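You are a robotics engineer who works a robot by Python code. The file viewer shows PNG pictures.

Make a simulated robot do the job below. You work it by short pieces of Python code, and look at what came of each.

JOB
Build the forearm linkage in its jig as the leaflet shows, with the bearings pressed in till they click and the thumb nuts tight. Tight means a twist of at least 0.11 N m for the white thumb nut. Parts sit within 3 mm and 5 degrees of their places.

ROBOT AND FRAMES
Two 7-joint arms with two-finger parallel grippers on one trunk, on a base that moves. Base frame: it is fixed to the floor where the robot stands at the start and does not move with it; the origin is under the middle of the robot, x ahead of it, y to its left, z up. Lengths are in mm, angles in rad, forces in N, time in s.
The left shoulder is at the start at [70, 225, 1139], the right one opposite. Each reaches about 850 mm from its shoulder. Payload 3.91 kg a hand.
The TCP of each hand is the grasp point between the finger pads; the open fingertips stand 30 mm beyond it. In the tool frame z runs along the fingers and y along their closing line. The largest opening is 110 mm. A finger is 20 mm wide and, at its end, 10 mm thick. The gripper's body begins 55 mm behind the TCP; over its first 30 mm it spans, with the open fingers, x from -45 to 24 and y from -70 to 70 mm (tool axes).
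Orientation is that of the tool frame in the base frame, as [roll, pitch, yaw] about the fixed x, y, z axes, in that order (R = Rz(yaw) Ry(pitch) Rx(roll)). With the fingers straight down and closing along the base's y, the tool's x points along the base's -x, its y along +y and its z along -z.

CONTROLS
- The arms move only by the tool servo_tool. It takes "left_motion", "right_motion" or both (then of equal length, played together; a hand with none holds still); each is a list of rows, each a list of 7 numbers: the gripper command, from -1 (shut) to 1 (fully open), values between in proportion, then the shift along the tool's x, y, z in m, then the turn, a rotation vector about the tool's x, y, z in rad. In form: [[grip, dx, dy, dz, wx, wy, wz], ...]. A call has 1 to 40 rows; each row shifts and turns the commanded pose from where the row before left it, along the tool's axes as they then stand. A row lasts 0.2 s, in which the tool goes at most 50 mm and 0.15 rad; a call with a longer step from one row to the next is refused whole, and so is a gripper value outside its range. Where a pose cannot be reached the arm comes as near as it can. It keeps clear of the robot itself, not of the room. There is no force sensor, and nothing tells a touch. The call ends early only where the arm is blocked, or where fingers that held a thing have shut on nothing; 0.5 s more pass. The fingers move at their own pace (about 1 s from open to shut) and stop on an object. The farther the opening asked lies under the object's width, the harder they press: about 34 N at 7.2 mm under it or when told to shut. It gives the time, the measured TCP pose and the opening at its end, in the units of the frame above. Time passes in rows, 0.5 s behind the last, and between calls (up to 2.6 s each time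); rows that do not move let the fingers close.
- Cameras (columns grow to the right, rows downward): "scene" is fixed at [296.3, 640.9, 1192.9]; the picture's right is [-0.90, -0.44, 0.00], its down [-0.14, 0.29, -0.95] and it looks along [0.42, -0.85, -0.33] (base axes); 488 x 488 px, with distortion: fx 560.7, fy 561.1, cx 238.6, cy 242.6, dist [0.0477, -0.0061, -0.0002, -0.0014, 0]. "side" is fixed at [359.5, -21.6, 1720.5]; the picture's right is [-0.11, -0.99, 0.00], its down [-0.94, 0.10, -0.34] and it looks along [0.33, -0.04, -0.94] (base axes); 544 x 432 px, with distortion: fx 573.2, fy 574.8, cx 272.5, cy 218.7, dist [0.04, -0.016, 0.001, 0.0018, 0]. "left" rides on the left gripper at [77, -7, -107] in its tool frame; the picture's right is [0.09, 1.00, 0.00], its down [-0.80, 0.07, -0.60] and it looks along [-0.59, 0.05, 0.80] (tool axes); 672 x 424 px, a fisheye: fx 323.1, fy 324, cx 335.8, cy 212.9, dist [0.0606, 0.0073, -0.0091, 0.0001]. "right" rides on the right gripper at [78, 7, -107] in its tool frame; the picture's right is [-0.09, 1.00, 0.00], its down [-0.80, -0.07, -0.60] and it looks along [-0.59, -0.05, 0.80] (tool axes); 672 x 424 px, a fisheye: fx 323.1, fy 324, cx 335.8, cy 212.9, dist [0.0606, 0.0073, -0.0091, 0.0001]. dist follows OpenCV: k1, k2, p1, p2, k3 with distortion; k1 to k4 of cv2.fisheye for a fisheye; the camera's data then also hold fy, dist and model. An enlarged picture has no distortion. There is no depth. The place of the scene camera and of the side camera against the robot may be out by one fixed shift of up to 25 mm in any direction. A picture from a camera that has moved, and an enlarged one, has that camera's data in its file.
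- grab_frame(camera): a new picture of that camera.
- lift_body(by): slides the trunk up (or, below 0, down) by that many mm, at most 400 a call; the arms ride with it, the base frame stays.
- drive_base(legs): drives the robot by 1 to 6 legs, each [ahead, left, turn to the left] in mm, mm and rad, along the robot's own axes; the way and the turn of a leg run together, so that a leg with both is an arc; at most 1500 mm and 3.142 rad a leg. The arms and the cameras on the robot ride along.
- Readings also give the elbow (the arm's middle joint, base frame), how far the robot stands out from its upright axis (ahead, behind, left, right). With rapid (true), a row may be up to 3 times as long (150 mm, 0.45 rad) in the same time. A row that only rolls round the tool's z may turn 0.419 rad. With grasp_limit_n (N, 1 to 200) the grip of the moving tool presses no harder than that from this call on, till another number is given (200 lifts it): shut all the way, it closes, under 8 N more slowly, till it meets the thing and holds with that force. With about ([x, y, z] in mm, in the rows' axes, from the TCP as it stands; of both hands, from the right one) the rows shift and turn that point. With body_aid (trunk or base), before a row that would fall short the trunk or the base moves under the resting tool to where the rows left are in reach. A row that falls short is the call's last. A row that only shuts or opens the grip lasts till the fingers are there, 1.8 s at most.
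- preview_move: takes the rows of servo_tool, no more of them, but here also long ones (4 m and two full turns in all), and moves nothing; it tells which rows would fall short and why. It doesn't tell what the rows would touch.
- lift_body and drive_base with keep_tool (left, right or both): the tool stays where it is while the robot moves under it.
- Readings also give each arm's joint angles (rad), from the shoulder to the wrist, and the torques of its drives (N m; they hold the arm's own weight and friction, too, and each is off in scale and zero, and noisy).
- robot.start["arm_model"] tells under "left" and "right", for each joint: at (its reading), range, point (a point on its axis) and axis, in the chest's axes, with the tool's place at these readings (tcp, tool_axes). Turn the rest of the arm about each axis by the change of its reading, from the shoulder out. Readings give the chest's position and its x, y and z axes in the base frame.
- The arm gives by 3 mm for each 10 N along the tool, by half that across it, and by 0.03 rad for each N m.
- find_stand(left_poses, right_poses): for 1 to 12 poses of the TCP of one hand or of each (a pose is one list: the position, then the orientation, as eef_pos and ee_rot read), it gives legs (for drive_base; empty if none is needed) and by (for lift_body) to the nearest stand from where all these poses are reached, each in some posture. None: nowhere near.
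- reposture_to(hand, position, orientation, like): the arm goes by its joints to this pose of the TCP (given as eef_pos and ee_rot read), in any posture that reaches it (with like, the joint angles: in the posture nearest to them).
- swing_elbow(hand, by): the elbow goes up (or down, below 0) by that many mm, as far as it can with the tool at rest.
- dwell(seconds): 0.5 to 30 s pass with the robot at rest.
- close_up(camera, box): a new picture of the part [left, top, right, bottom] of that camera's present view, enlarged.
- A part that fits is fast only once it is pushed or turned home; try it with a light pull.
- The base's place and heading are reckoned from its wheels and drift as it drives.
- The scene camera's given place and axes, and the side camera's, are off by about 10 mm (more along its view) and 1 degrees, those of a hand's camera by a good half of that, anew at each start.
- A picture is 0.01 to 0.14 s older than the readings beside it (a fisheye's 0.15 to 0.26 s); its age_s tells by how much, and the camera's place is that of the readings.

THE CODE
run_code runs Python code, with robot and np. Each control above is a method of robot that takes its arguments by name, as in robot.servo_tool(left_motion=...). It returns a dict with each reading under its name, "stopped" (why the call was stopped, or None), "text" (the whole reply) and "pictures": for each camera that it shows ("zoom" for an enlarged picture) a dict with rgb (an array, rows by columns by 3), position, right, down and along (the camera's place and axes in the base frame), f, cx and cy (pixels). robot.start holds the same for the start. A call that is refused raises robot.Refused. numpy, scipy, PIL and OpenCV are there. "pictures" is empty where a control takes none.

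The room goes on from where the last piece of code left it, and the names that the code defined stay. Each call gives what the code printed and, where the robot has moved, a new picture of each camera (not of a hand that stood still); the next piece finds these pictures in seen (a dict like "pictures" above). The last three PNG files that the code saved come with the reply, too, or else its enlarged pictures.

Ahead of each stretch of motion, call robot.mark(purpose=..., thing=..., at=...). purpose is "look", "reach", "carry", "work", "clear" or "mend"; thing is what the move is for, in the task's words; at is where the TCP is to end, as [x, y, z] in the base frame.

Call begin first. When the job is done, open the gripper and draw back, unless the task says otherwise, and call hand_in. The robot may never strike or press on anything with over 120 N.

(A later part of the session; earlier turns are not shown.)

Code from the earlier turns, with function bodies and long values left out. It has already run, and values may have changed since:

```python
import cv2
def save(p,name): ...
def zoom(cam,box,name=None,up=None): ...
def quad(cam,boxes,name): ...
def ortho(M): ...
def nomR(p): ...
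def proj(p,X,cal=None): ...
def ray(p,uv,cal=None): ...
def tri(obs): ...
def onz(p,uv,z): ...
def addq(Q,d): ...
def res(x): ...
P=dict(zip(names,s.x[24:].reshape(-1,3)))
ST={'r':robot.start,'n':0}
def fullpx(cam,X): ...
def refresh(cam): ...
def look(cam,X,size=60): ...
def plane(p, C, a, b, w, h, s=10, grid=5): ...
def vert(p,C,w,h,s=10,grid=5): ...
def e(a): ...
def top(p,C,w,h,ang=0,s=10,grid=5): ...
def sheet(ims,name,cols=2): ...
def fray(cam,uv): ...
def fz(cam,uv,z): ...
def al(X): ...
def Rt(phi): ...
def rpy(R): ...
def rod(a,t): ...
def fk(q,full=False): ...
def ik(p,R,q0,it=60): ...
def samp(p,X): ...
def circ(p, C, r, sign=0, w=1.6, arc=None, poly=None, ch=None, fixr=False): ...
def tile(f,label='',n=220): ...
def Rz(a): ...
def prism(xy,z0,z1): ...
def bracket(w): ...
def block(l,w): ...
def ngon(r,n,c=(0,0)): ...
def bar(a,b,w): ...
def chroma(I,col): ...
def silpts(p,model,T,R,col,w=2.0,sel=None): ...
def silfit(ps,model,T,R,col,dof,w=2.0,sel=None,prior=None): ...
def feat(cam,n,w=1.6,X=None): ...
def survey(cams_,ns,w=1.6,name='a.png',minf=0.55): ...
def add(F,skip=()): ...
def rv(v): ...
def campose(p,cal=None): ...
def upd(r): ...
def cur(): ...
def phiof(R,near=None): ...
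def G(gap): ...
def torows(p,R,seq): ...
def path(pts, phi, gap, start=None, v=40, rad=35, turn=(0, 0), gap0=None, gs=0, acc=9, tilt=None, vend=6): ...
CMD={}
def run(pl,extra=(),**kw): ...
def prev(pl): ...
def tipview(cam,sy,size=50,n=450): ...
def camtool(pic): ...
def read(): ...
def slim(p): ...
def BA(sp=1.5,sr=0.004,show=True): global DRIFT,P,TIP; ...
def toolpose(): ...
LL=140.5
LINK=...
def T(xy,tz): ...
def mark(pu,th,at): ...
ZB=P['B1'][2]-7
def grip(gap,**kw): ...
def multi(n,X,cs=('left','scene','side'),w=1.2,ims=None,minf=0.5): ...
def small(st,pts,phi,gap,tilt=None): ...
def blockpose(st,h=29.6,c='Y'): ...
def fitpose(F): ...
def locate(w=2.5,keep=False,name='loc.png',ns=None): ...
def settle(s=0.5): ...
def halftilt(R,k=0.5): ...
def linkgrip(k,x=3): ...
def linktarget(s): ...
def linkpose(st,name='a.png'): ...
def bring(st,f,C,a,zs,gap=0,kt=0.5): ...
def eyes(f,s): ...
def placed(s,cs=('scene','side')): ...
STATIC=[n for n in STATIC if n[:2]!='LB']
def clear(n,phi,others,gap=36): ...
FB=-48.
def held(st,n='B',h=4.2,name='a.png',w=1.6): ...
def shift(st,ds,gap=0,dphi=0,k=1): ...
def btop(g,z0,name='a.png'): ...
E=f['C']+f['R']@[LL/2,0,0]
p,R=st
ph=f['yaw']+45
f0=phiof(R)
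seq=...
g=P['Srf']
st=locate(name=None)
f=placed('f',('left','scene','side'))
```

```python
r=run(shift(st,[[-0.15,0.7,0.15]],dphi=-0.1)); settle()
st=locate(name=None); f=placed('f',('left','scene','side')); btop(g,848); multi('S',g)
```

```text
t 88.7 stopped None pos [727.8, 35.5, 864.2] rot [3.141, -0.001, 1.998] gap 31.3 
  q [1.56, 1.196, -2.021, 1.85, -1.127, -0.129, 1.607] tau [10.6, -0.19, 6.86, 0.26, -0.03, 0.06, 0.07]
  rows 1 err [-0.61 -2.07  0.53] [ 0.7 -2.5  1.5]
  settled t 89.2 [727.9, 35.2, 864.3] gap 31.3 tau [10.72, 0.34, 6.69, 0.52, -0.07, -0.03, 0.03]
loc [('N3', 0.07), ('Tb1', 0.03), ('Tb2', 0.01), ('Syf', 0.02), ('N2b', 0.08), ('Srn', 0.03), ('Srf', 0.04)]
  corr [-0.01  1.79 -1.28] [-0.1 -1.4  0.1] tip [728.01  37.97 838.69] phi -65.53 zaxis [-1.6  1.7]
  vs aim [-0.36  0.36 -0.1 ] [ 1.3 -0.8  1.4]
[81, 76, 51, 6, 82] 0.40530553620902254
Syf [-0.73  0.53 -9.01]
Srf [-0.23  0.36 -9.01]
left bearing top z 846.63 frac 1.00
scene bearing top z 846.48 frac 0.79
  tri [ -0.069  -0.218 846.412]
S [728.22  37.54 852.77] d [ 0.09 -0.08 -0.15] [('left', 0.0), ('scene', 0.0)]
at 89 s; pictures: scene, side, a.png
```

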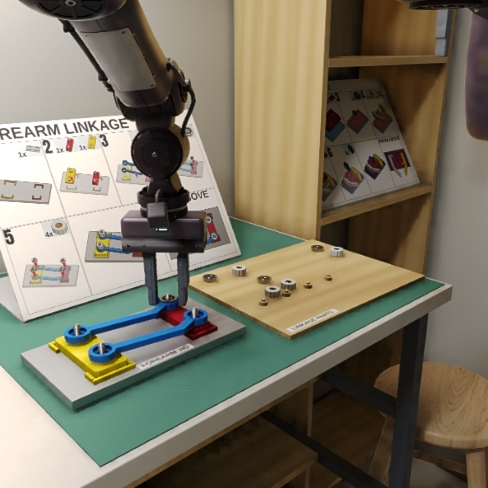

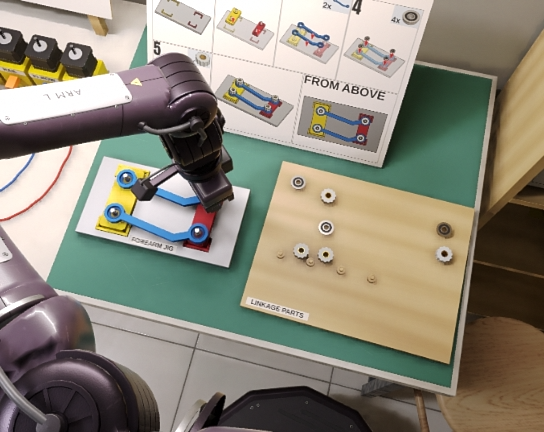

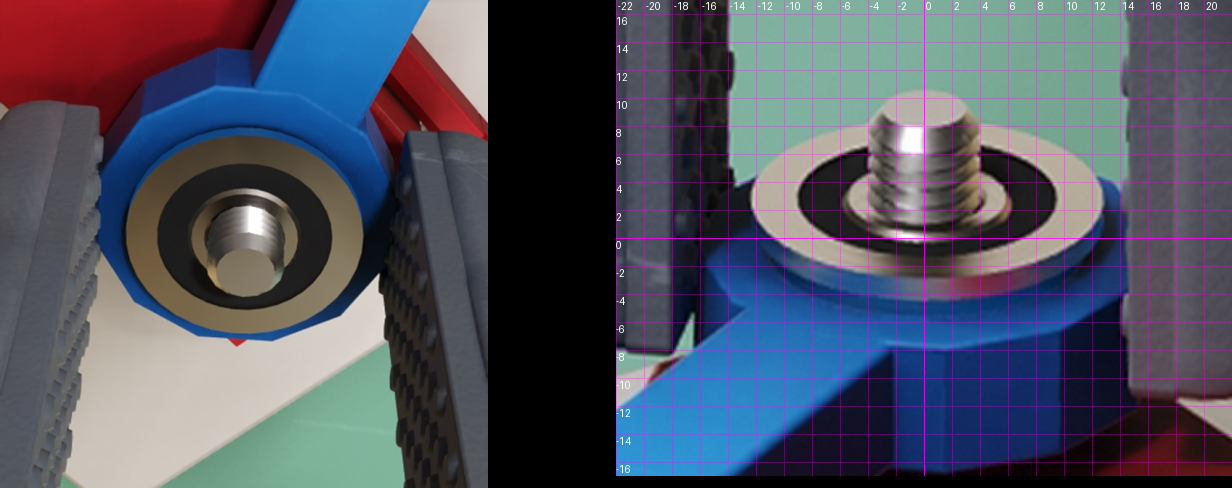

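```python
r=run(shift(st,[[0.1,-0.15,0]],dphi=-0.15),grasp_limit_n=8)
grip(38); settle()
st=locate(name=None); f=placed('f',('left','scene','side')); btop(g,846); multi('S',g)
```

```text
t 89.9 stopped None pos [727.1, 35.2, 864.6] rot [-3.14, -0.001, 1.998] gap 31.4 
  q [1.56, 1.194, -2.019, 1.848, -1.127, -0.126, 1.609] tau [10.75, 0.43, 6.54, 0.73, -0.05, -0.03, 0.04]
  rows 1 err [-1.05 -2.58  1.02] [-1.5  0.3  2.7]
t 91.3 stopped None pos [726.9, 35.3, 865.0] rot [-3.138, -0.002, 1.999] gap 39.0 
  q [1.56, 1.194, -2.018, 1.847, -1.129, -0.122, 1.607] tau [10.85, 0.01, 6.41, 0.55, -0.03, -0.03, 0.03]
  settled t 91.8 [726.9, 35.2, 865.0] gap 39.0 tau [10.79, 0.26, 6.62, 0.66, -0.03, 0.01, 0.02]
loc [('N3', 0.12), ('Tb1', 0.03), ('Tb2', 0.02), ('Syf', 0.02), ('N2b', 0.07), ('Srn', 0.05), ('Srf', 0.03)]
  corr [-0.04  0.58 -0.34] [-0.8 -1.3  1.4] tip [727.85  37.45 839.1 ] phi -65.54 zaxis [-6.1  1. ]
  vs aim [-0.14 -0.35  0.41] [-0.7  4.6  2.3]
[80, 72, 53, 35, 81] 0.19019080843443625
Syf [-0.26  0.11 -9.29]
Srf [ 0.5  -0.16 -9.29]
left bearing top z 846.98 frac 1.00
scene bearing top z 846.55 frac 0.79
  tri [  0.37   -0.276 846.351]
S [728.2   37.56 852.78] d [ 0.07 -0.06 -0.14] [('left', 0.0), ('scene', 0.0)]
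at 92 s; pictures: scene, left, side, a.png
```

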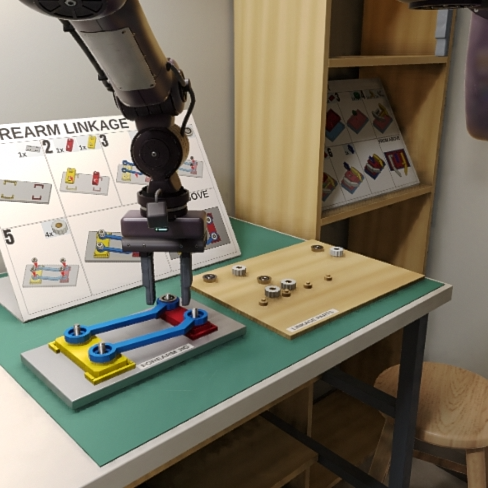

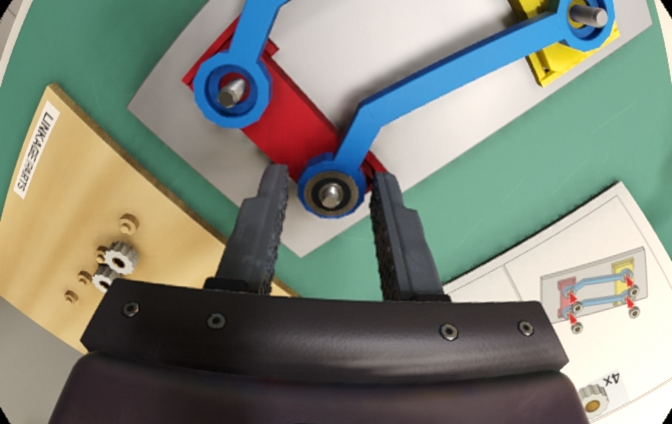

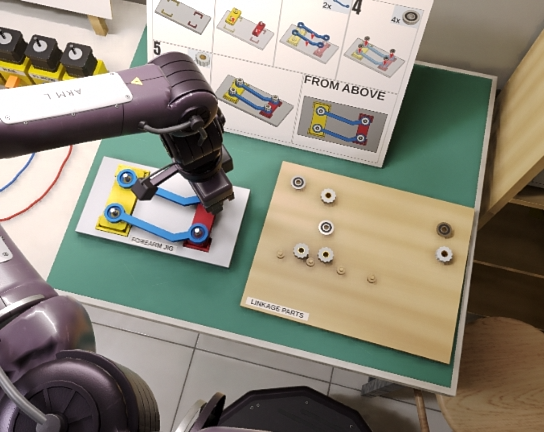

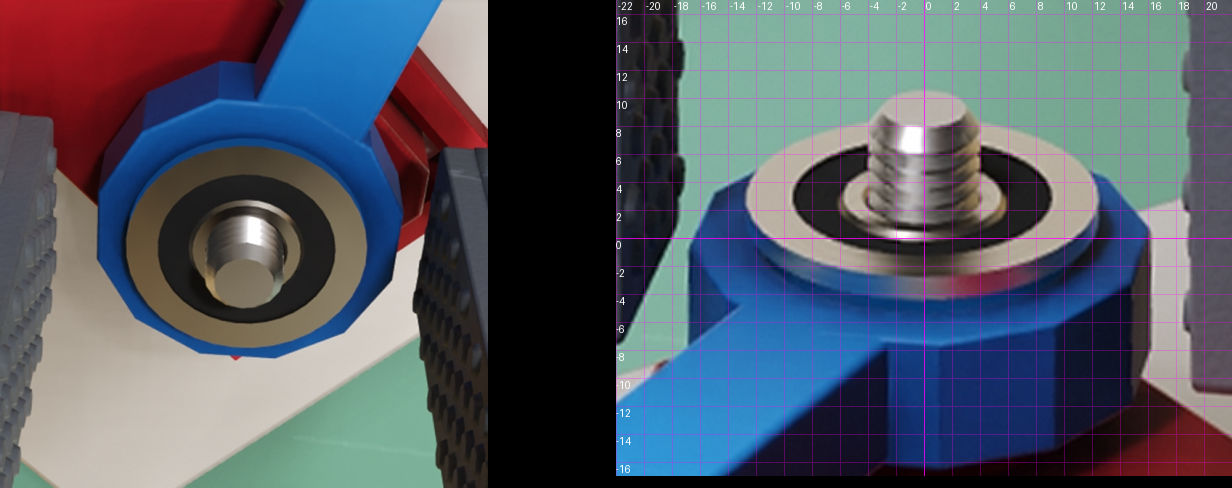

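```python
mark('work','first bearing',T(g,845.1))
p,R=st; ph=phiof(R); tau0=np.array(ST['r']['left_joint torques'])
r=run(small(st,[T(g,846),T(g,850)],ph,39,halftilt(R,0.4))); grip(14); settle()
st=locate(name=None); tau0=(tau0+np.array(ST['r']['left_joint torques']))/2
def force(tau0):
    r=ST['r']; _,_,J,_=fk(np.array(r['left_joint angles']),True); dt=np.array(r['left_joint torques'])-tau0; Jz=J[2]/1000
    print('  Fz %.1f'%(Jz@dt/(Jz@Jz)),'F3',np.linalg.lstsq(J[:3].T/1000,dt,rcond=None)[0].round(1),'Jz',Jz.round(2),'dt',dt)
if ST['r']['left_finger_gap']<17:
    r=run(small(st,[T(g,z) for z in(847.5,846,844,842,840.4)],ph,14,halftilt(st[1],1))); settle(); force(tau0)
    CP=(CMD['p'],CMD['R'])
    st=locate(name=None); btop(g,846)
```

```text
t 92.5 stopped None pos [727.1, 35.1, 874.9] rot [3.137, 0.008, 2.0] gap 39.0 
  q [1.58, 1.213, -2.005, 1.874, -1.154, -0.127, 1.614] tau [10.62, -0.37, 6.63, 0.3, -0.08, 0.06, 0.04]
  rows 2 err [-1.03 -2.52  0.01] [-5.8 -9.9  2.4]
t 94.8 stopped None pos [728.6, 35.2, 875.9] rot [3.139, 0.003, 1.993] gap 15.3 
  q [1.58, 1.211, -2.002, 1.869, -1.159, -0.122, 1.607] tau [10.37, 0.31, 6.61, 0.31, -0.01, 0.02, 0.03]
  settled t 95.3 [728.7, 34.7, 876.1] gap 15.3 tau [10.79, -0.15, 6.59, 0.65, -0.01, -0.02, 0.02]
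loc [('N3', 0.12), ('Tb1', 0.03), ('Tb2', 0.03), ('Syf', 0.01), ('N2b', 0.02), ('Srn', 0.02), ('Srf', 0.04)]
  corr [ 0.06  1.33 -0.48] [ 0.7 -0.7 -0.8] tip [728.74  37.26 850.31] phi -65.84 zaxis [ 1.  -0.1]
  vs aim [ 0.58 -0.36  0.31] [-0.5 -3.4 -5.1]
t 96.7 stopped None pos [727.8, 34.7, 871.6] rot [3.138, 0.004, 2.002] gap 15.3 
  q [1.609, 1.197, -2.056, 1.861, -1.127, -0.115, 1.62] tau [6.97, -0.65, 3.08, 0.45, 0.18, 0.2, 0.07]
  rows 5 err [-0.33 -2.92  6.31] [-2.  -3.9  4.4]
  settled t 97.2 [727.8, 34.7, 871.6] gap 15.3 tau [6.82, -0.25, 3.26, 0.41, 0.19, 0.1, 0.03]
  Fz -12.0 F3 [  0.6  -0.7 -12.9] Jz [ 0.34 -0.01  0.27  0.03  0.   -0.   -0.  ] dt [-3.97  -0.305 -3.345 -0.245  0.21   0.105  0.01 ]
loc [('N3', 0.02), ('Tb1', 0.03), ('Tb2', 0.03), ('Syf', 0.02), ('N2b', 0.04), ('Srn', 0.1), ('Srf', 0.02)]
  corr [-0.08  1.12 -0.1 ] [-0.9  0.3  0.7] tip [728.38  37.53 845.66] phi -65.34 zaxis [ 3.  -1.3]
  vs aim [ 0.17 -0.06  5.26] [-1.2 -2.   3.6]
left bearing top z 845.77 frac 0.72
scene bearing top z 845.23 frac 0.42
  tri [  0.294  -0.404 845.   ]
at 97 s; pictures: scene, left, side, a.png
```

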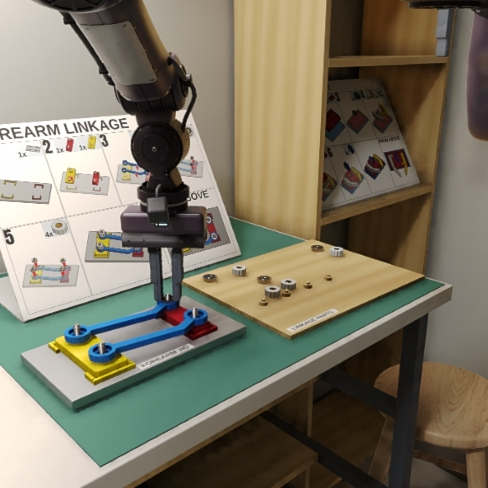

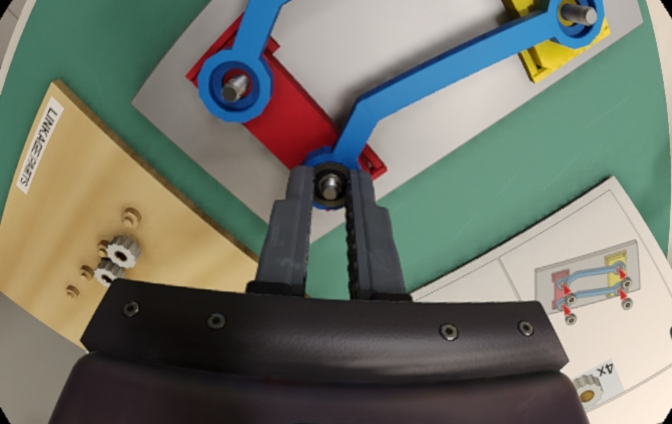

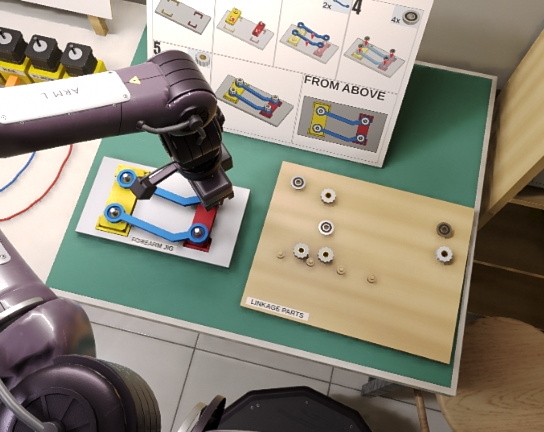

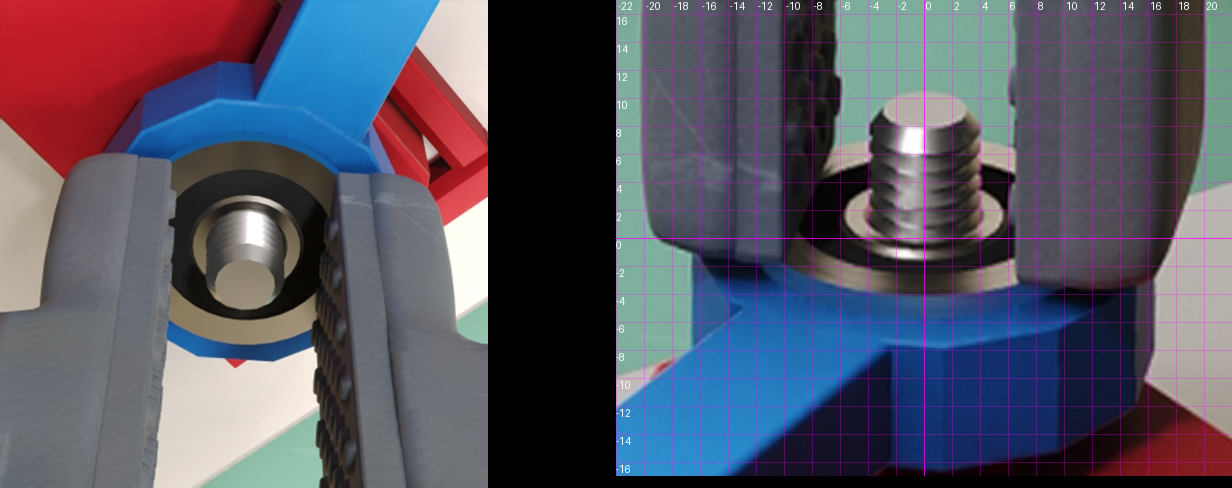

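```python
r=run(shift(CP,[[0,0,-2],[0,0,-4]],gap=14)); settle(); force(tau0); CP=(CMD['p'],CMD['R'])
st=locate(name=None); btop(g,846,'b.png')
mark('clear','first bearing',T(g,860))
r=run(small(CP,[T(g,z) for z in(842,848,860)],ph,14,halftilt(CP[1],1))); settle()
st=locate(name=None); btop(g,846); placed('f',('left','scene','side')); placed('n',('left','scene','side'))
for n in('Srf','Srn','Syf','Syn'): multi(n,P[n])
```

```text
t 97.7 stopped None pos [727.7, 34.6, 871.5] rot [3.137, 0.006, 2.004] gap 15.3 
  q [1.606, 1.194, -2.054, 1.857, -1.127, -0.117, 1.62] tau [3.42, -2.09, 1.59, 1.14, 0.92, 0.5, 0.1]
  rows 2 err [-0.43 -3.02 10.21] [-3.4 -5.7  6.4]
  settled t 98.2 [727.7, 34.5, 871.5] gap 15.3 tau [4.1, -1.85, 1.4, 0.78, 0.88, 0.45, 0.05]
  Fz -19.5 F3 [  2.6  -4.1 -23.7] Jz [ 0.34 -0.    0.27  0.03  0.   -0.   -0.  ] dt [-6.69  -1.905 -5.205  0.125  0.9    0.455  0.03 ]
loc [('N3', 0.04), ('Tb1', 0.05), ('Tb2', 0.03), ('Syf', 0.02), ('N2b', 0.05), ('Srn', 0.18), ('Srf', 0.01)]
  corr [-0.64  1.93 -0.17] [-1.1 -0.5 -1.1] tip [728.4   37.44 845.51] phi -65.30 zaxis [5.7 0. ]
  vs aim [ 0.13 -0.18  9.11] [ 0.1 -4.7  4.2]
left bearing top z 845.79 frac 0.71
scene bearing top z 845.19 frac 0.43
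  tri [  0.286  -0.482 844.926]
t 99.3 stopped None pos [726.5, 34.8, 886.1] rot [3.14, 0.002, 2.002] gap 15.3 
  q [1.632, 1.22, -2.032, 1.892, -1.176, -0.106, 1.63] tau [10.83, -0.45, 6.69, 0.2, -0.05, 0.07, -0.01]
  rows 3 err [-1.63 -2.82  1.21] [-1.  -1.3  4.4]
  settled t 99.8 [726.9, 34.9, 885.9] gap 15.3 tau [10.53, -0.03, 6.46, 0.38, -0.01, -0.04, 0.03]
loc [('N3', 0.04), ('Tb1', 0.01), ('Tb2', 0.04), ('Syf', 0.04), ('N2b', 0.02), ('Srn', 0.05), ('Srf', 0.1)]
  corr [ 0.14  1.56 -0.8 ] [-1.5 -2.4 -0.5] tip [727.74  38.15 859.59] phi -65.34 zaxis [-0.3 -0.7]
  vs aim [-0.38  0.55 -0.41] [-0.6  1.3  3.6]
left bearing top z 845.92 frac 0.78
scene bearing top z 845.39 frac 0.78
  tri [  0.268  -0.338 845.191]
[82, 58, 52, 46, 67, 1] 0.3220311177079629
Syf [-0.43  0.01 -9.35]
Srf [ 0.33 -0.27 -9.35]
Traceback (most recent call last):
  File "code58", line 6, in <module>
    st=locate(name=None); btop(g,846); placed('f',('left','scene','side')); placed('n',('left','scene','side'))
                                                                            ~~~~~~^^^^^^^^^^^^^^^^^^^^^^^^^^^^^
  File "code42", line 10, in placed
    ps=[look(c,C+Rz(a)@[k*LL/2,0,-3],55 if c=='left' else 100 if c=='scene' else 130) for c in cs for k in(-1,1)]
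        ~~~~^^^^^^^^^^^^^^^^^^^^^^^^^^^^^^^^^^^^^^^^^^^^^^^^^^^^^^^^^^^^^^^^^^^^^^^^^
  File "code7", line 20, in look
    p=zoom(cam,np.round(box)); p['cam']=cam; p['st']=ST['n']; return p
  File "code2", line 3, in zoom
    r=robot.close_up(camera=cam,box=[int(b) for b in box]); p=r['pictures']['zoom']
Refused: -56 is not a number from 0 to 424
at 100 s; pictures: scene, left, side, b.png, a.png
```

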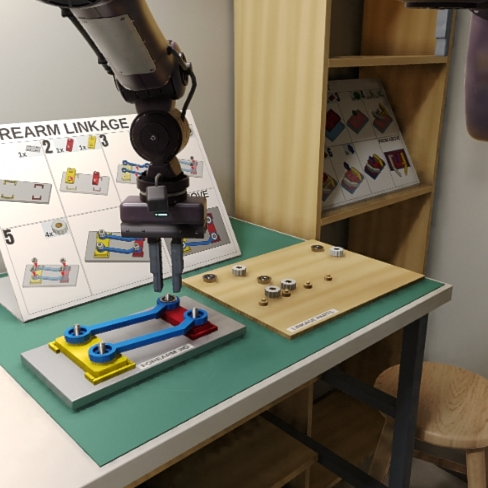

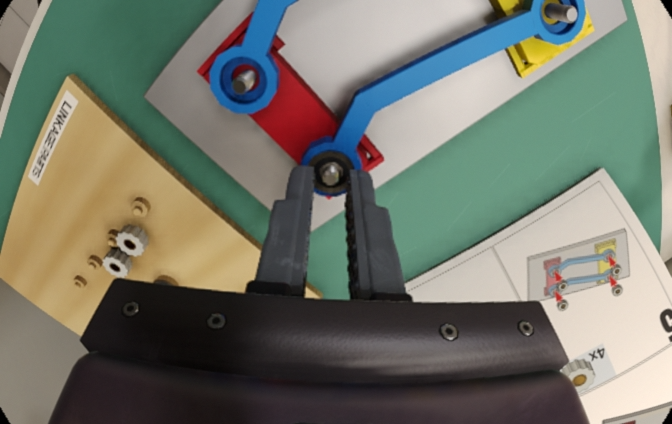

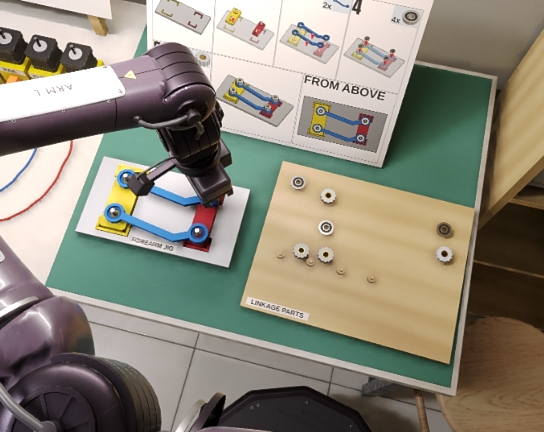

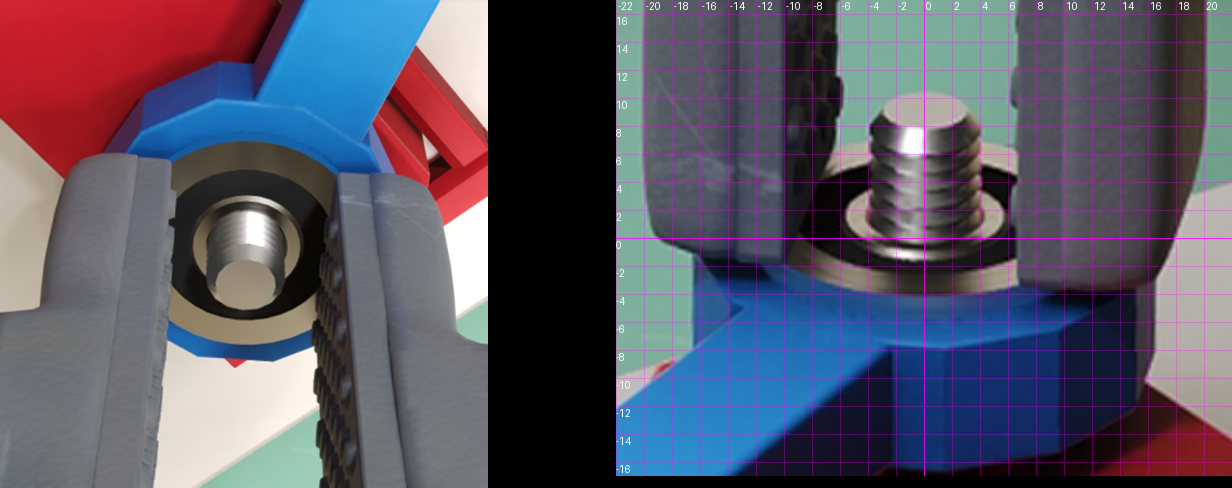

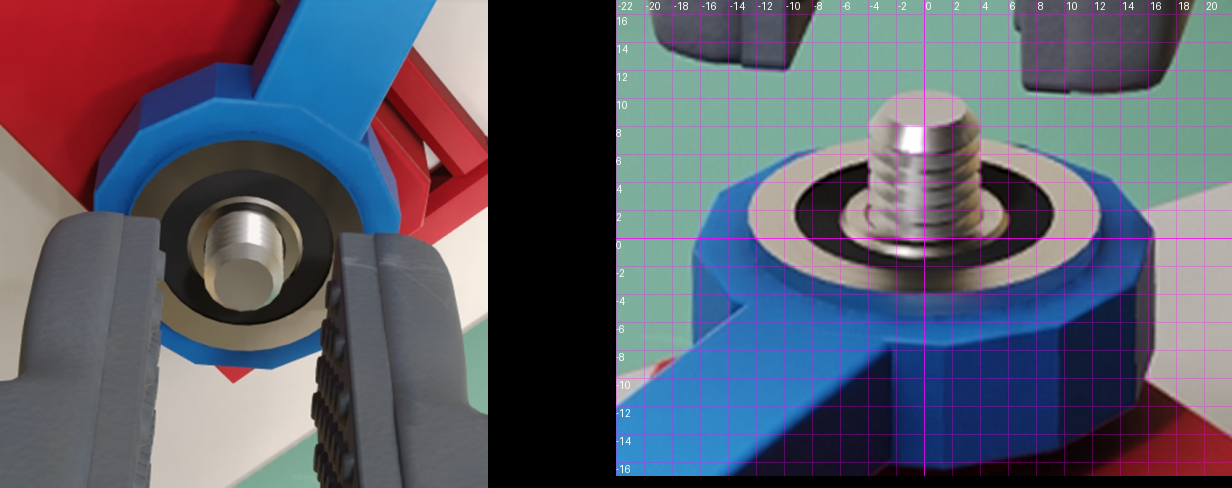

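```python
def placed(s,cs=('left','scene','side')):
    C,a,_=linktarget(s); C=np.r_[C[:2],843.6]; ps=[]
    for c in cs:
        for k in(-1,1):
            try: ps.append(look(c,C+Rz(a)@[k*LL/2,0,-3],55 if c=='left' else 100 if c=='scene' else 130))
            except robot.Refused: pass
    f=silfit(ps,LINK,C,Rz(a),'b',[0,1,2,5],2.0,sel=[0,1]); print(f['n'],round(f['rms'],2)); eyes(f,s); return f
def studs(ns=('Srf','Srn','Syf','Syn')):
    for n in ns:
        X=multi(n,P[n],minf=0.6)
        if X is not None and abs(X[2]-852.88)<0.2 and X[2]!=P[n][2]: P[n]=np.r_[X[:2],852.88]
studs()
p,R=st
mark('reach','second bearing',T(P['B1'],ZB+3))
t=P['B1']+[-0.8,1.5,0]
r=run(path([T(p,868),T(t,868),T(t,ZB+14)],FB,36,start=st,turn=(5,20),vend=3,rad=25),grasp_limit_n=15); settle()
st=locate(); X=multi('B',P['B1']); studs(); placed('f'); placed('n');
```

```text
Srf [728.22  37.51 852.82] d [ 0.09 -0.11 -0.1 ] [('left', 0.02), ('scene', 0.02)]
Srn [669.92  59.8  852.86] d [ 0.01 -0.05 -0.06] [('left', 0.02), ('side', 0.02)]
Syf [777.8  169.07 852.91] d [-0.    0.01 -0.01] [('left', 0.03), ('scene', 0.03), ('side', 0.02)]
Syn [719.52 190.93 852.88] d [ 0.02 -0.   -0.04] [('scene', 0.07), ('side', 0.07)]
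t 102.4 stopped None pos [746.0, -112.1, 851.9] rot [3.138, 0.007, 2.301] gap 36.1 
  q [1.487, 0.714, -1.934, 1.531, -1.145, -0.058, 2.1] tau [15.1, 0.93, 6.69, 0.31, 0.06, -0.07, -0.02]
  rows 9 err [-0.2  -0.48 -0.6 ] [-2.8 -7.3 -2.8]
  settled t 102.9 [745.8, -112.0, 851.8] gap 36.1 tau [15.26, 0.26, 6.79, 0.2, -0.05, -0.01, 0.03]
loc [('B1', 0.03), ('B3', 0.06), ('B4', 0.04), ('N1', 0.03), ('N3', 0.03)]
  corr [ 0.4   1.32 -0.57] [ 0.1 -2.1 -0.6] tip [ 745.99 -111.64  827.28] phi -48.26 zaxis [ 6.7 -0.4]
  vs aim [-0.38 -0.01 -0.33] [-0.4 -6.7 -4.5]
B [ 747.01 -113.1   820.57] d [ 0.    0.02 -0.04] [('left', 0.01), ('scene', 0.02), ('side', 0.01)]
Srf [728.08  37.67 852.87] d [-0.15  0.15 -0.01] [('scene', 0.03), ('side', 0.03)]
Srn [669.89  59.81 852.92] d [-0.03  0.01  0.04] [('scene', 0.01), ('side', 0.01)]
Syf [777.82 169.05 852.91] d [ 0.02 -0.02  0.03] [('scene', 0.01), ('side', 0.01)]
Syn [719.53 190.94 852.89] d [0.01 0.01 0.01] [('scene', 0.06), ('side', 0.06)]
[47, 52, 49, 81, 72] 0.36
Syf [-0.44 -0.03 -9.32]
Srf [ 0.37 -0.35 -9.32]
[50, 73, 48, 77] 0.26
Syn [-0.23 -0.18 -9.26]
Srn [-0.9  -0.23 -9.26]
at 103 s; pictures: scene, left, side, loc.png
```

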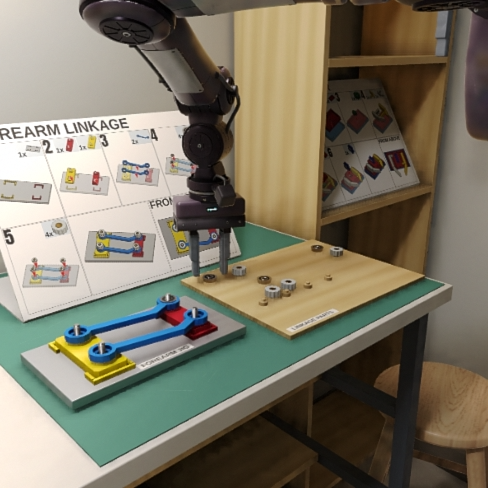

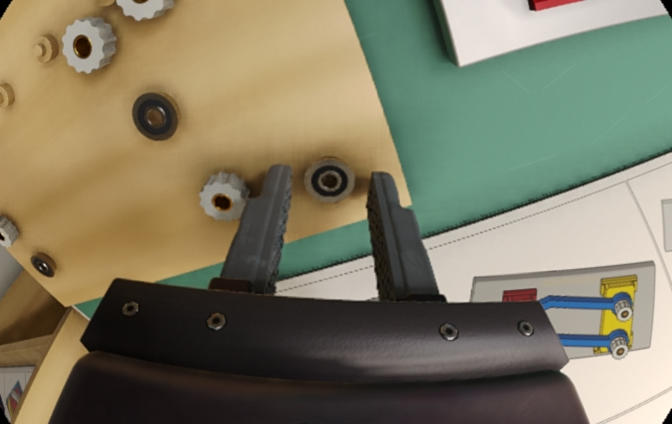

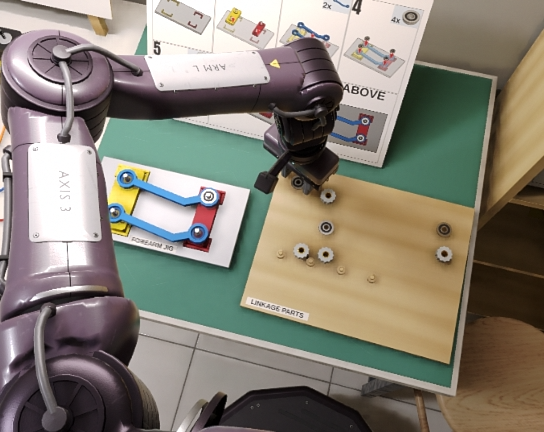

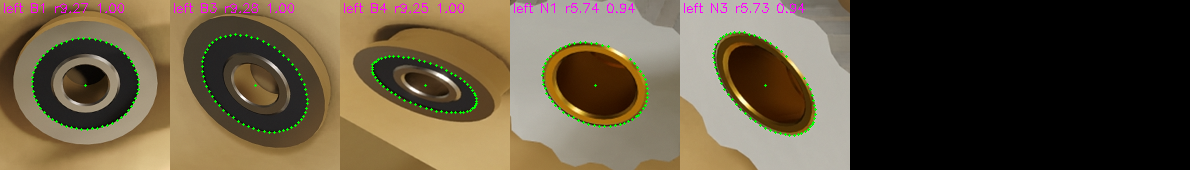

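```python
def pickcarry(n,X,s,thing,phi,tz=2.9,ff=(0,0,0),hz=860.5,gap=36,lim=(22,26),zt=872):
    p,R=ST['st']; tg=T(X,ZB+tz); f0=phiof(R)
    run(small((p,R),[tg+(p-tg)*[0,0,.62],tg+(p-tg)*[0,0,.22],tg],ST.get('pphi') or f0,gap,halftilt(R)))
    r=grip(0)
    if n in STATIC: STATIC.remove(n)
    if not lim[0]<r['left_finger_gap']<lim[1]: print('grip odd'); return None
    g=P[s]; mark('carry',thing,T(g,845.3 if n[0]=='B' else 857)); g=g+np.array(ff)
    run(path([T(X,zt),T(g,zt),T(g,hz)],phi,0,start=(CMD['p'],CMD['R']),vend=3,rad=25,turn=(20,5))); settle()
    ST['st']=locate(); return ST['st']
ST['st']=st
st=pickcarry('B1',X,'Syf','second bearing',FB,ff=(0,-2.5,0)); g=P['Syf']
if st: X=held(st); print(X-g)
```

```text
t 103.8 stopped None pos [745.8, -114.5, 842.6] rot [-3.139, 0.001, 2.299] gap 36.1 
  q [1.464, 0.702, -1.936, 1.497, -1.126, -0.051, 2.082] tau [15.5, 0.67, 6.59, 0.19, 0.06, -0.09, 0.0]
  rows 3 err [-1.21 -1.4   1.2 ] [-2.3  4.6 -0.3]
t 105.0 stopped None pos [745.8, -114.9, 842.7] rot [-3.139, -0.001, 2.301] gap 24.4 
  q [1.464, 0.698, -1.934, 1.492, -1.129, -0.047, 2.08] tau [15.81, 0.07, 6.86, 0.27, -0.1, -0.06, 0.07]
t 108.0 stopped None pos [777.2, 165.5, 885.8] rot [-3.137, -0.001, 2.301] gap 24.1 
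  q [1.569, 1.48, -1.955, 1.695, -1.187, -0.044, 1.489] tau [8.91, 0.76, 6.99, 0.04, 0.01, 0.02, 0.04]
  rows 12 err [-0.62 -1.05  0.41] [-2.3  4.1 -2.8]
  settled t 108.5 [776.3, 166.3, 885.2] gap 24.1 tau [8.4, -0.19, 6.87, 0.22, -0.06, -0.04, 0.04]
loc [('B3', 0.08), ('B4', 0.02), ('N1', 0.03), ('Tj1', 0.01), ('Tj2', 0.01), ('Syn', 0.09), ('N2b', 0.05), ('Srn', 0.06), ('Srf', 0.03)]
  corr [-0.63  2.03 -1.29] [-0.7 -0.4 -1.3] tip [777.61 169.06 859.97] phi -47.73 zaxis [-7.1 -2.2]
  vs aim [-0.03  2.57 -0.53] [-2.1  7.1  4.7]
B [777.33 169.29 864.35] d [-0.32  0.22  0.18] [('left', 0.02), ('scene', 0.02)]
  in tool [ 0.37 -0.09 -4.38]
[-0.491  0.238 11.471]
at 109 s; pictures: scene, left, side, loc.png, a.png
```

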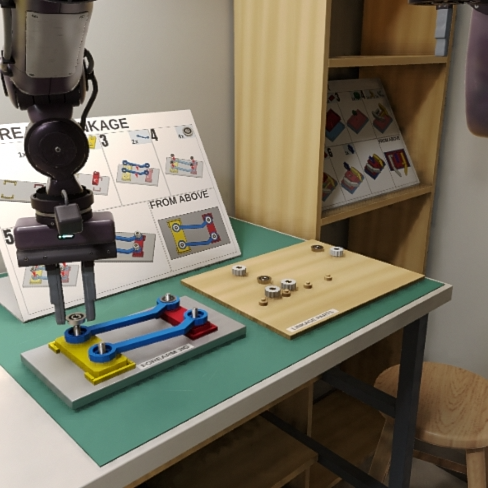

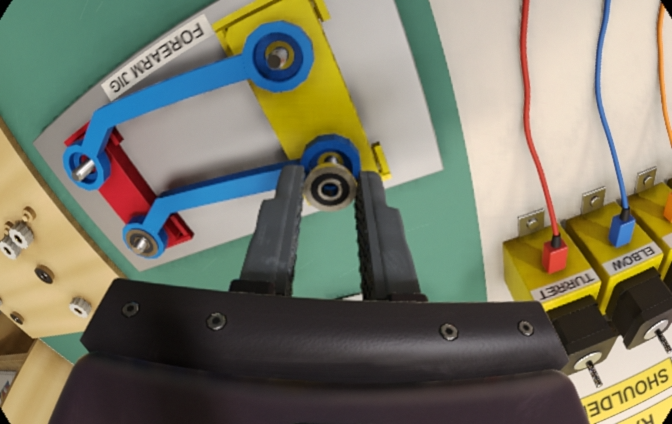

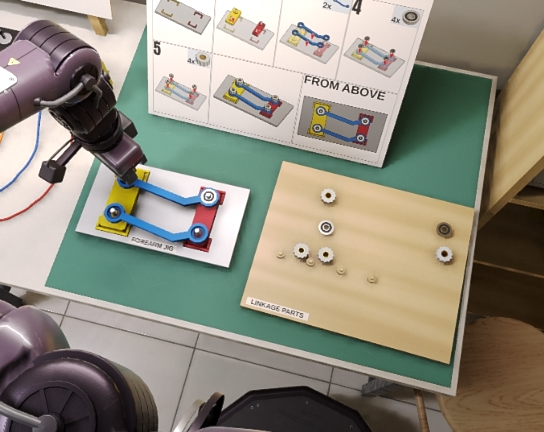

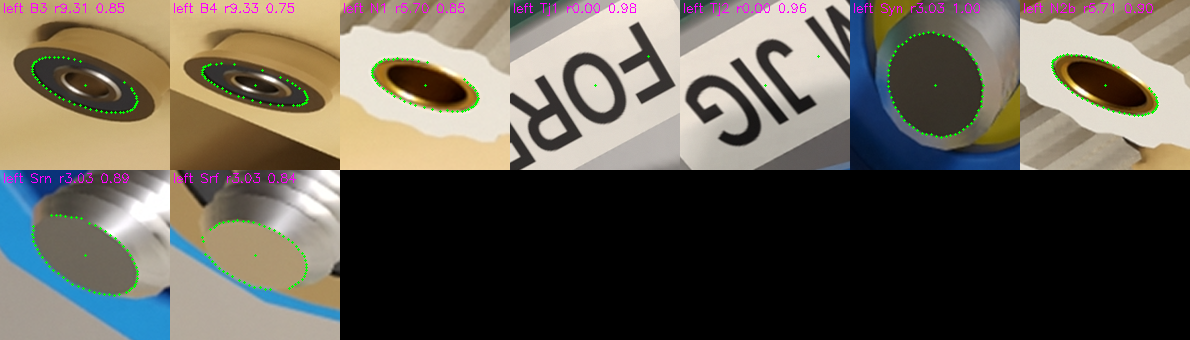

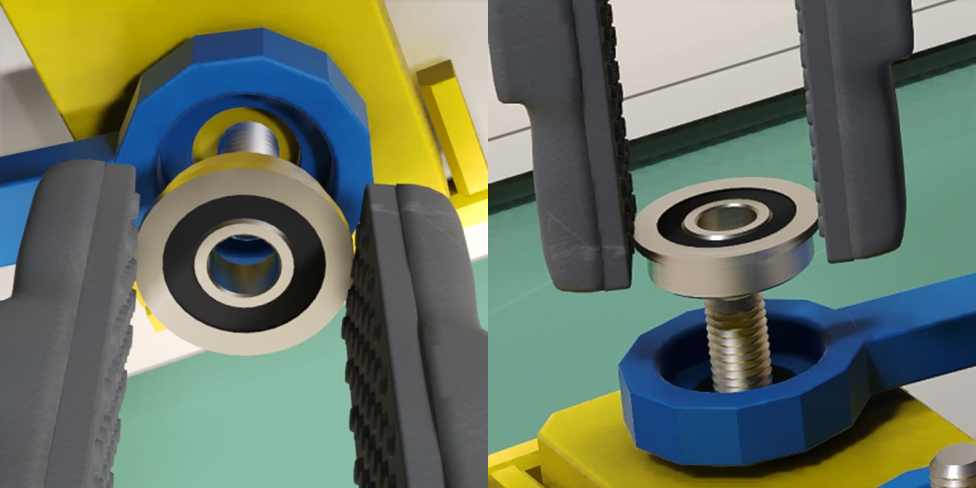

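```python
def down(st,X,t,zs,k=0.85):
    d=(np.array(t)-X)*k; r=run(shift(st,[[d[0],d[1],z-X[2]] for z in zs])); settle(); return locate(name=None)
t=g+[-0.2,0,0]
st=down(st,X,t,(862,860,858,855,852.5,851)); X=held(st,h=4.3); print(X-g)
if abs(X[2]-851)<0.8 and np.linalg.norm((X-t)[:2])<0.8:
    st=down(st,X,t,(849.6,),0.6); X=held(st,h=4.3,name='b.png'); print(X-g)
```

```text
t 110.6 stopped None pos [777.6, 165.5, 872.6] rot [-3.137, -0.004, 2.31] gap 24.1 
  q [1.538, 1.459, -1.965, 1.676, -1.147, -0.045, 1.499] tau [8.91, -0.6, 7.62, 0.56, 0.38, 0.33, 0.07]
  rows 6 err [-0.44 -3.41  1.09] [ 2.  -1.   1.4]
  settled t 111.1 [777.6, 165.4, 872.8] gap 24.1 tau [8.98, -0.85, 7.43, 0.42, 0.52, 0.34, 0.04]
loc [('B3', 0.02), ('B4', 0.15), ('N1', 0.06), ('Tj1', 0.02), ('Tj2', 0.0), ('Syf', 1.38), ('Syn', 1.45), ('Srn', 0.04), ('Srf', 0.02)]
  corr [-0.72  2.86  0.41] [ 0.1 -2.9 -0.1] tip [777.51 167.67 847.21] phi -47.69 zaxis [-7.5  0.3]
  vs aim [-0.34 -1.26  0.6 ] [2.5 0.3 0.6]
B [777.29 167.84 851.48] d [-0.25  0.17 -0.04] [('left', 0.02), ('scene', 0.02)]
  in tool [ 0.3  -0.07 -4.26]
[-0.523 -1.212 -1.403]
at 111 s; pictures: scene, left, side, a.png
```

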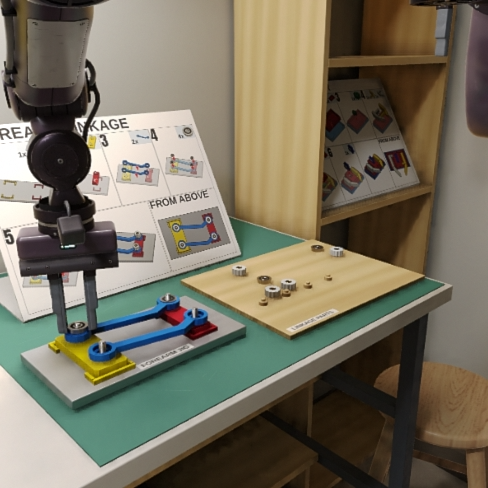

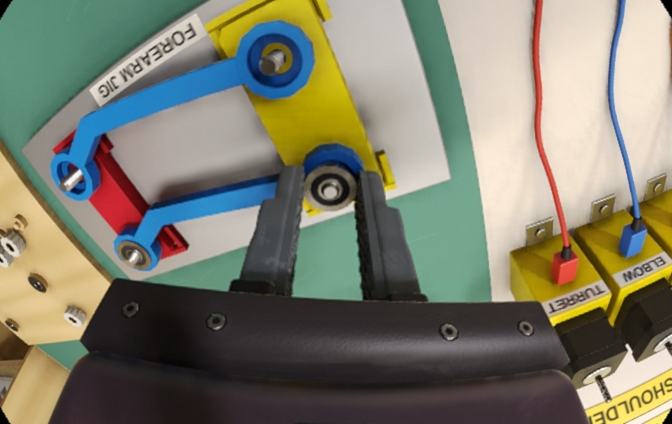

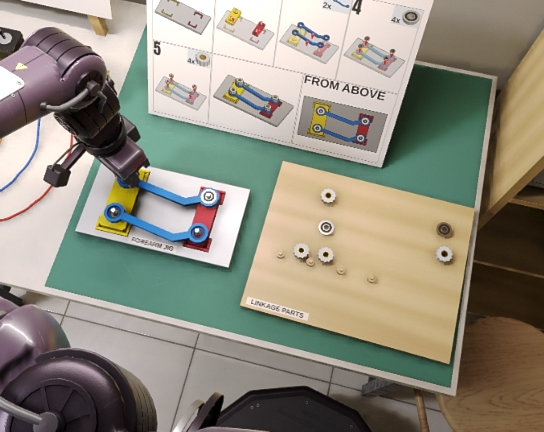

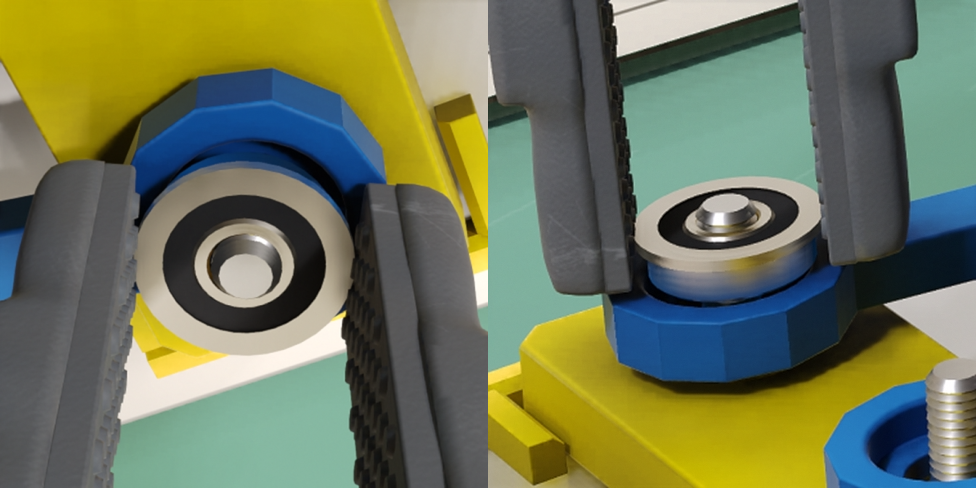

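```python
for n in('Syf','Syn'): multi(n,P[n],w=2)
r=run(shift(st,[[0.35,1.05,0]])); settle(); st=locate(name=None); X=held(st,h=4.3); print(X-g)
for n in('Syf','Syn'): multi(n,P[n],w=2)
placed('f'); placed('n');
```

```text
Syf [777.26 168.14 853.93] d [-0.56 -0.91  1.05] [('left', 0.0), ('scene', 0.0)]
Syn [719.13 189.77 853.7 ] d [-0.4  -1.17  0.82] [('left', 0.05), ('scene', 0.1), ('side', 0.08)]
t 111.9 stopped None pos [777.9, 165.9, 872.5] rot [-3.135, 0.0, 2.309] gap 24.1 
  q [1.538, 1.461, -1.965, 1.674, -1.145, -0.044, 1.496] tau [8.55, 0.97, 7.01, 0.65, 0.16, 0.1, 0.03]
  rows 1 err [-0.15 -2.81  0.4 ] [-4.8 -2.6 -0.2]
  settled t 112.4 [777.1, 165.8, 872.3] gap 24.1 tau [8.73, 0.68, 6.94, 0.27, 0.03, 0.14, 0.03]
loc [('B3', 0.04), ('B4', 0.11), ('N1', 0.02), ('Tj1', 0.03), ('Tj2', 0.01), ('Syf', 0.24), ('Syn', 0.33), ('Srn', 0.01), ('Srf', 0.06)]
  corr [ 0.81  1.58 -1.14] [ 0.7 -2.4 -0.7] tip [777.82 168.28 846.92] phi -47.74 zaxis [-6.5 -1.7]
  vs aim [-0.06 -0.39 -0.29] [-2.  -0.9 -0.7]
B [777.61 168.44 851.15] d [-0.24  0.15 -0.07] [('left', 0.02), ('scene', 0.02)]
  in tool [ 0.27 -0.07 -4.23]
[-0.203 -0.612 -1.734]
Syf [777.71 168.94 853.12] d [-0.11 -0.11  0.24] [('left', 0.03), ('scene', 0.03)]
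Syn [719.44 190.65 853.1 ] d [-0.09 -0.29  0.22] [('left', 0.03), ('scene', 0.03), ('side', 0.04)]
[44, 96, 12, 49, 35, 70] 0.34
Syf [-0.31  0.08 -9.23]
Srf [ 0.3  -0.16 -9.23]
[104, 97, 53, 76, 91, 75] 0.45
Syn [-0.15 -0.21 -9.21]
Srn [-0.93 -0.22 -9.21]
at 112 s; pictures: scene, side, a.png
```

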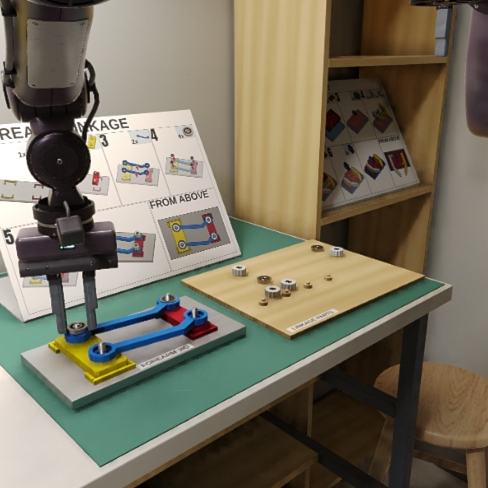

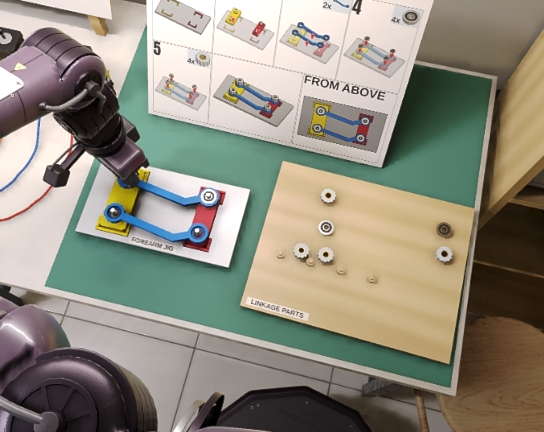

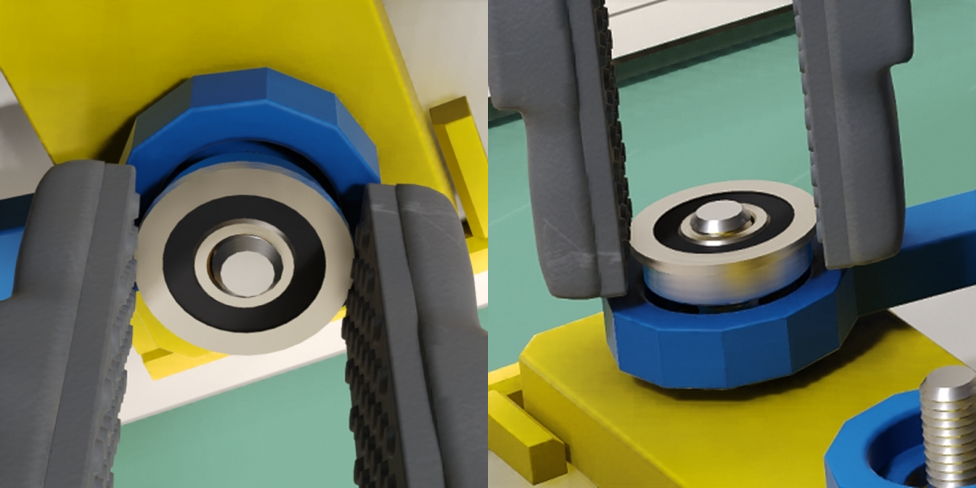

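```python
r=run(shift(st,[[0,0.55,-0.3],[0,0.6,-1.3]]),grasp_limit_n=8); settle(); st=locate(name=None); X=held(st,h=4.3,name='b.png'); print(X-g)
if X[2]<850.4 and np.linalg.norm((X-g)[:2])<0.7:
    grip(30); settle(); st=locate(name=None); zz=btop(g,846); studs(); placed('f')
```

```text
t 113.2 stopped None pos [778.6, 166.6, 870.8] rot [-3.134, -0.003, 2.31] gap 24.2 
  q [1.534, 1.456, -1.967, 1.669, -1.143, -0.04, 1.494] tau [8.77, 0.44, 7.0, -0.01, 0.24, 0.03, 0.02]
  rows 2 err [ 0.61 -2.32  0.29] [-1.2  1.1  1.6]
  settled t 113.7 [778.6, 166.6, 870.8] gap 24.2 tau [9.05, 0.21, 7.18, -0.04, 0.24, 0.03, 0.02]
loc [('B3', 0.13), ('B4', 0.08), ('N1', 0.07), ('Tj1', 0.02), ('Tj2', 0.01), ('Syf', 0.04), ('Syn', 0.09), ('Srn', 0.01), ('Srf', 0.04)]
  corr [-0.62  1.19 -0.65] [-1.6 -0.6 -1.5] tip [778.19 168.47 845.7 ] phi -47.73 zaxis [-8.1 -1.1]
  vs aim [ 0.41 -0.42  0.08] [0.5 1.6 0.2]
B [778.   168.64 849.93] d [-0.23  0.16 -0.07] [('left', 0.0), ('scene', 0.0)]
  in tool [ 0.27 -0.07 -4.23]
[ 0.177 -0.414 -2.95 ]
t 115.5 stopped None pos [778.3, 166.1, 870.6] rot [-3.139, -0.003, 2.308] gap 32.1 
  q [1.532, 1.456, -1.965, 1.672, -1.141, -0.047, 1.497] tau [8.63, 0.82, 6.78, 0.0, 0.02, -0.02, 0.05]
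  settled t 116.0 [778.4, 166.5, 870.6] gap 32.1 tau [8.01, 1.18, 6.71, -0.06, -0.13, 0.08, 0.01]
loc [('B3', 0.06), ('B4', 0.19), ('N1', 0.06), ('Tj1', 0.02), ('Tj2', 0.01), ('Syf', 0.02), ('Syn', 0.06), ('Srn', 0.0), ('Srf', 0.01)]
  corr [-0.45  1.3  -0.13] [ 0.6 -2.   0.8] tip [778.09 168.02 845.46] phi -47.77 zaxis [-4.7  1.8]
  vs aim [ 0.22 -0.94 -0.16] [ 3.5 -1.8 -0.6]
left bearing top z 846.49 frac 1.00
scene bearing top z 846.51 frac 0.85
  tri [  0.047   0.072 846.517]
Srf [728.07  37.66 852.89] d [-0.01 -0.    0.01] [('left', 0.01), ('scene', 0.03), ('side', 0.02)]
Srn [669.92  59.84 852.91] d [0.03 0.03 0.03] [('left', 0.02), ('scene', 0.07), ('side', 0.05)]
Syf [777.78 169.11 852.98] d [-0.04  0.06  0.1 ] [('left', 0.0), ('scene', 0.0)]
Syn [719.53 190.84 852.77] d [ 0.   -0.1  -0.11] [('left', 0.02), ('side', 0.02)]
[95, 96, 20, 49, 35, 70] 0.35
Syf [-0.11 -0.07 -9.25]
Srf [ 0.31 -0.19 -9.25]
at 116 s; pictures: scene, left, side, b.png, a.png
```

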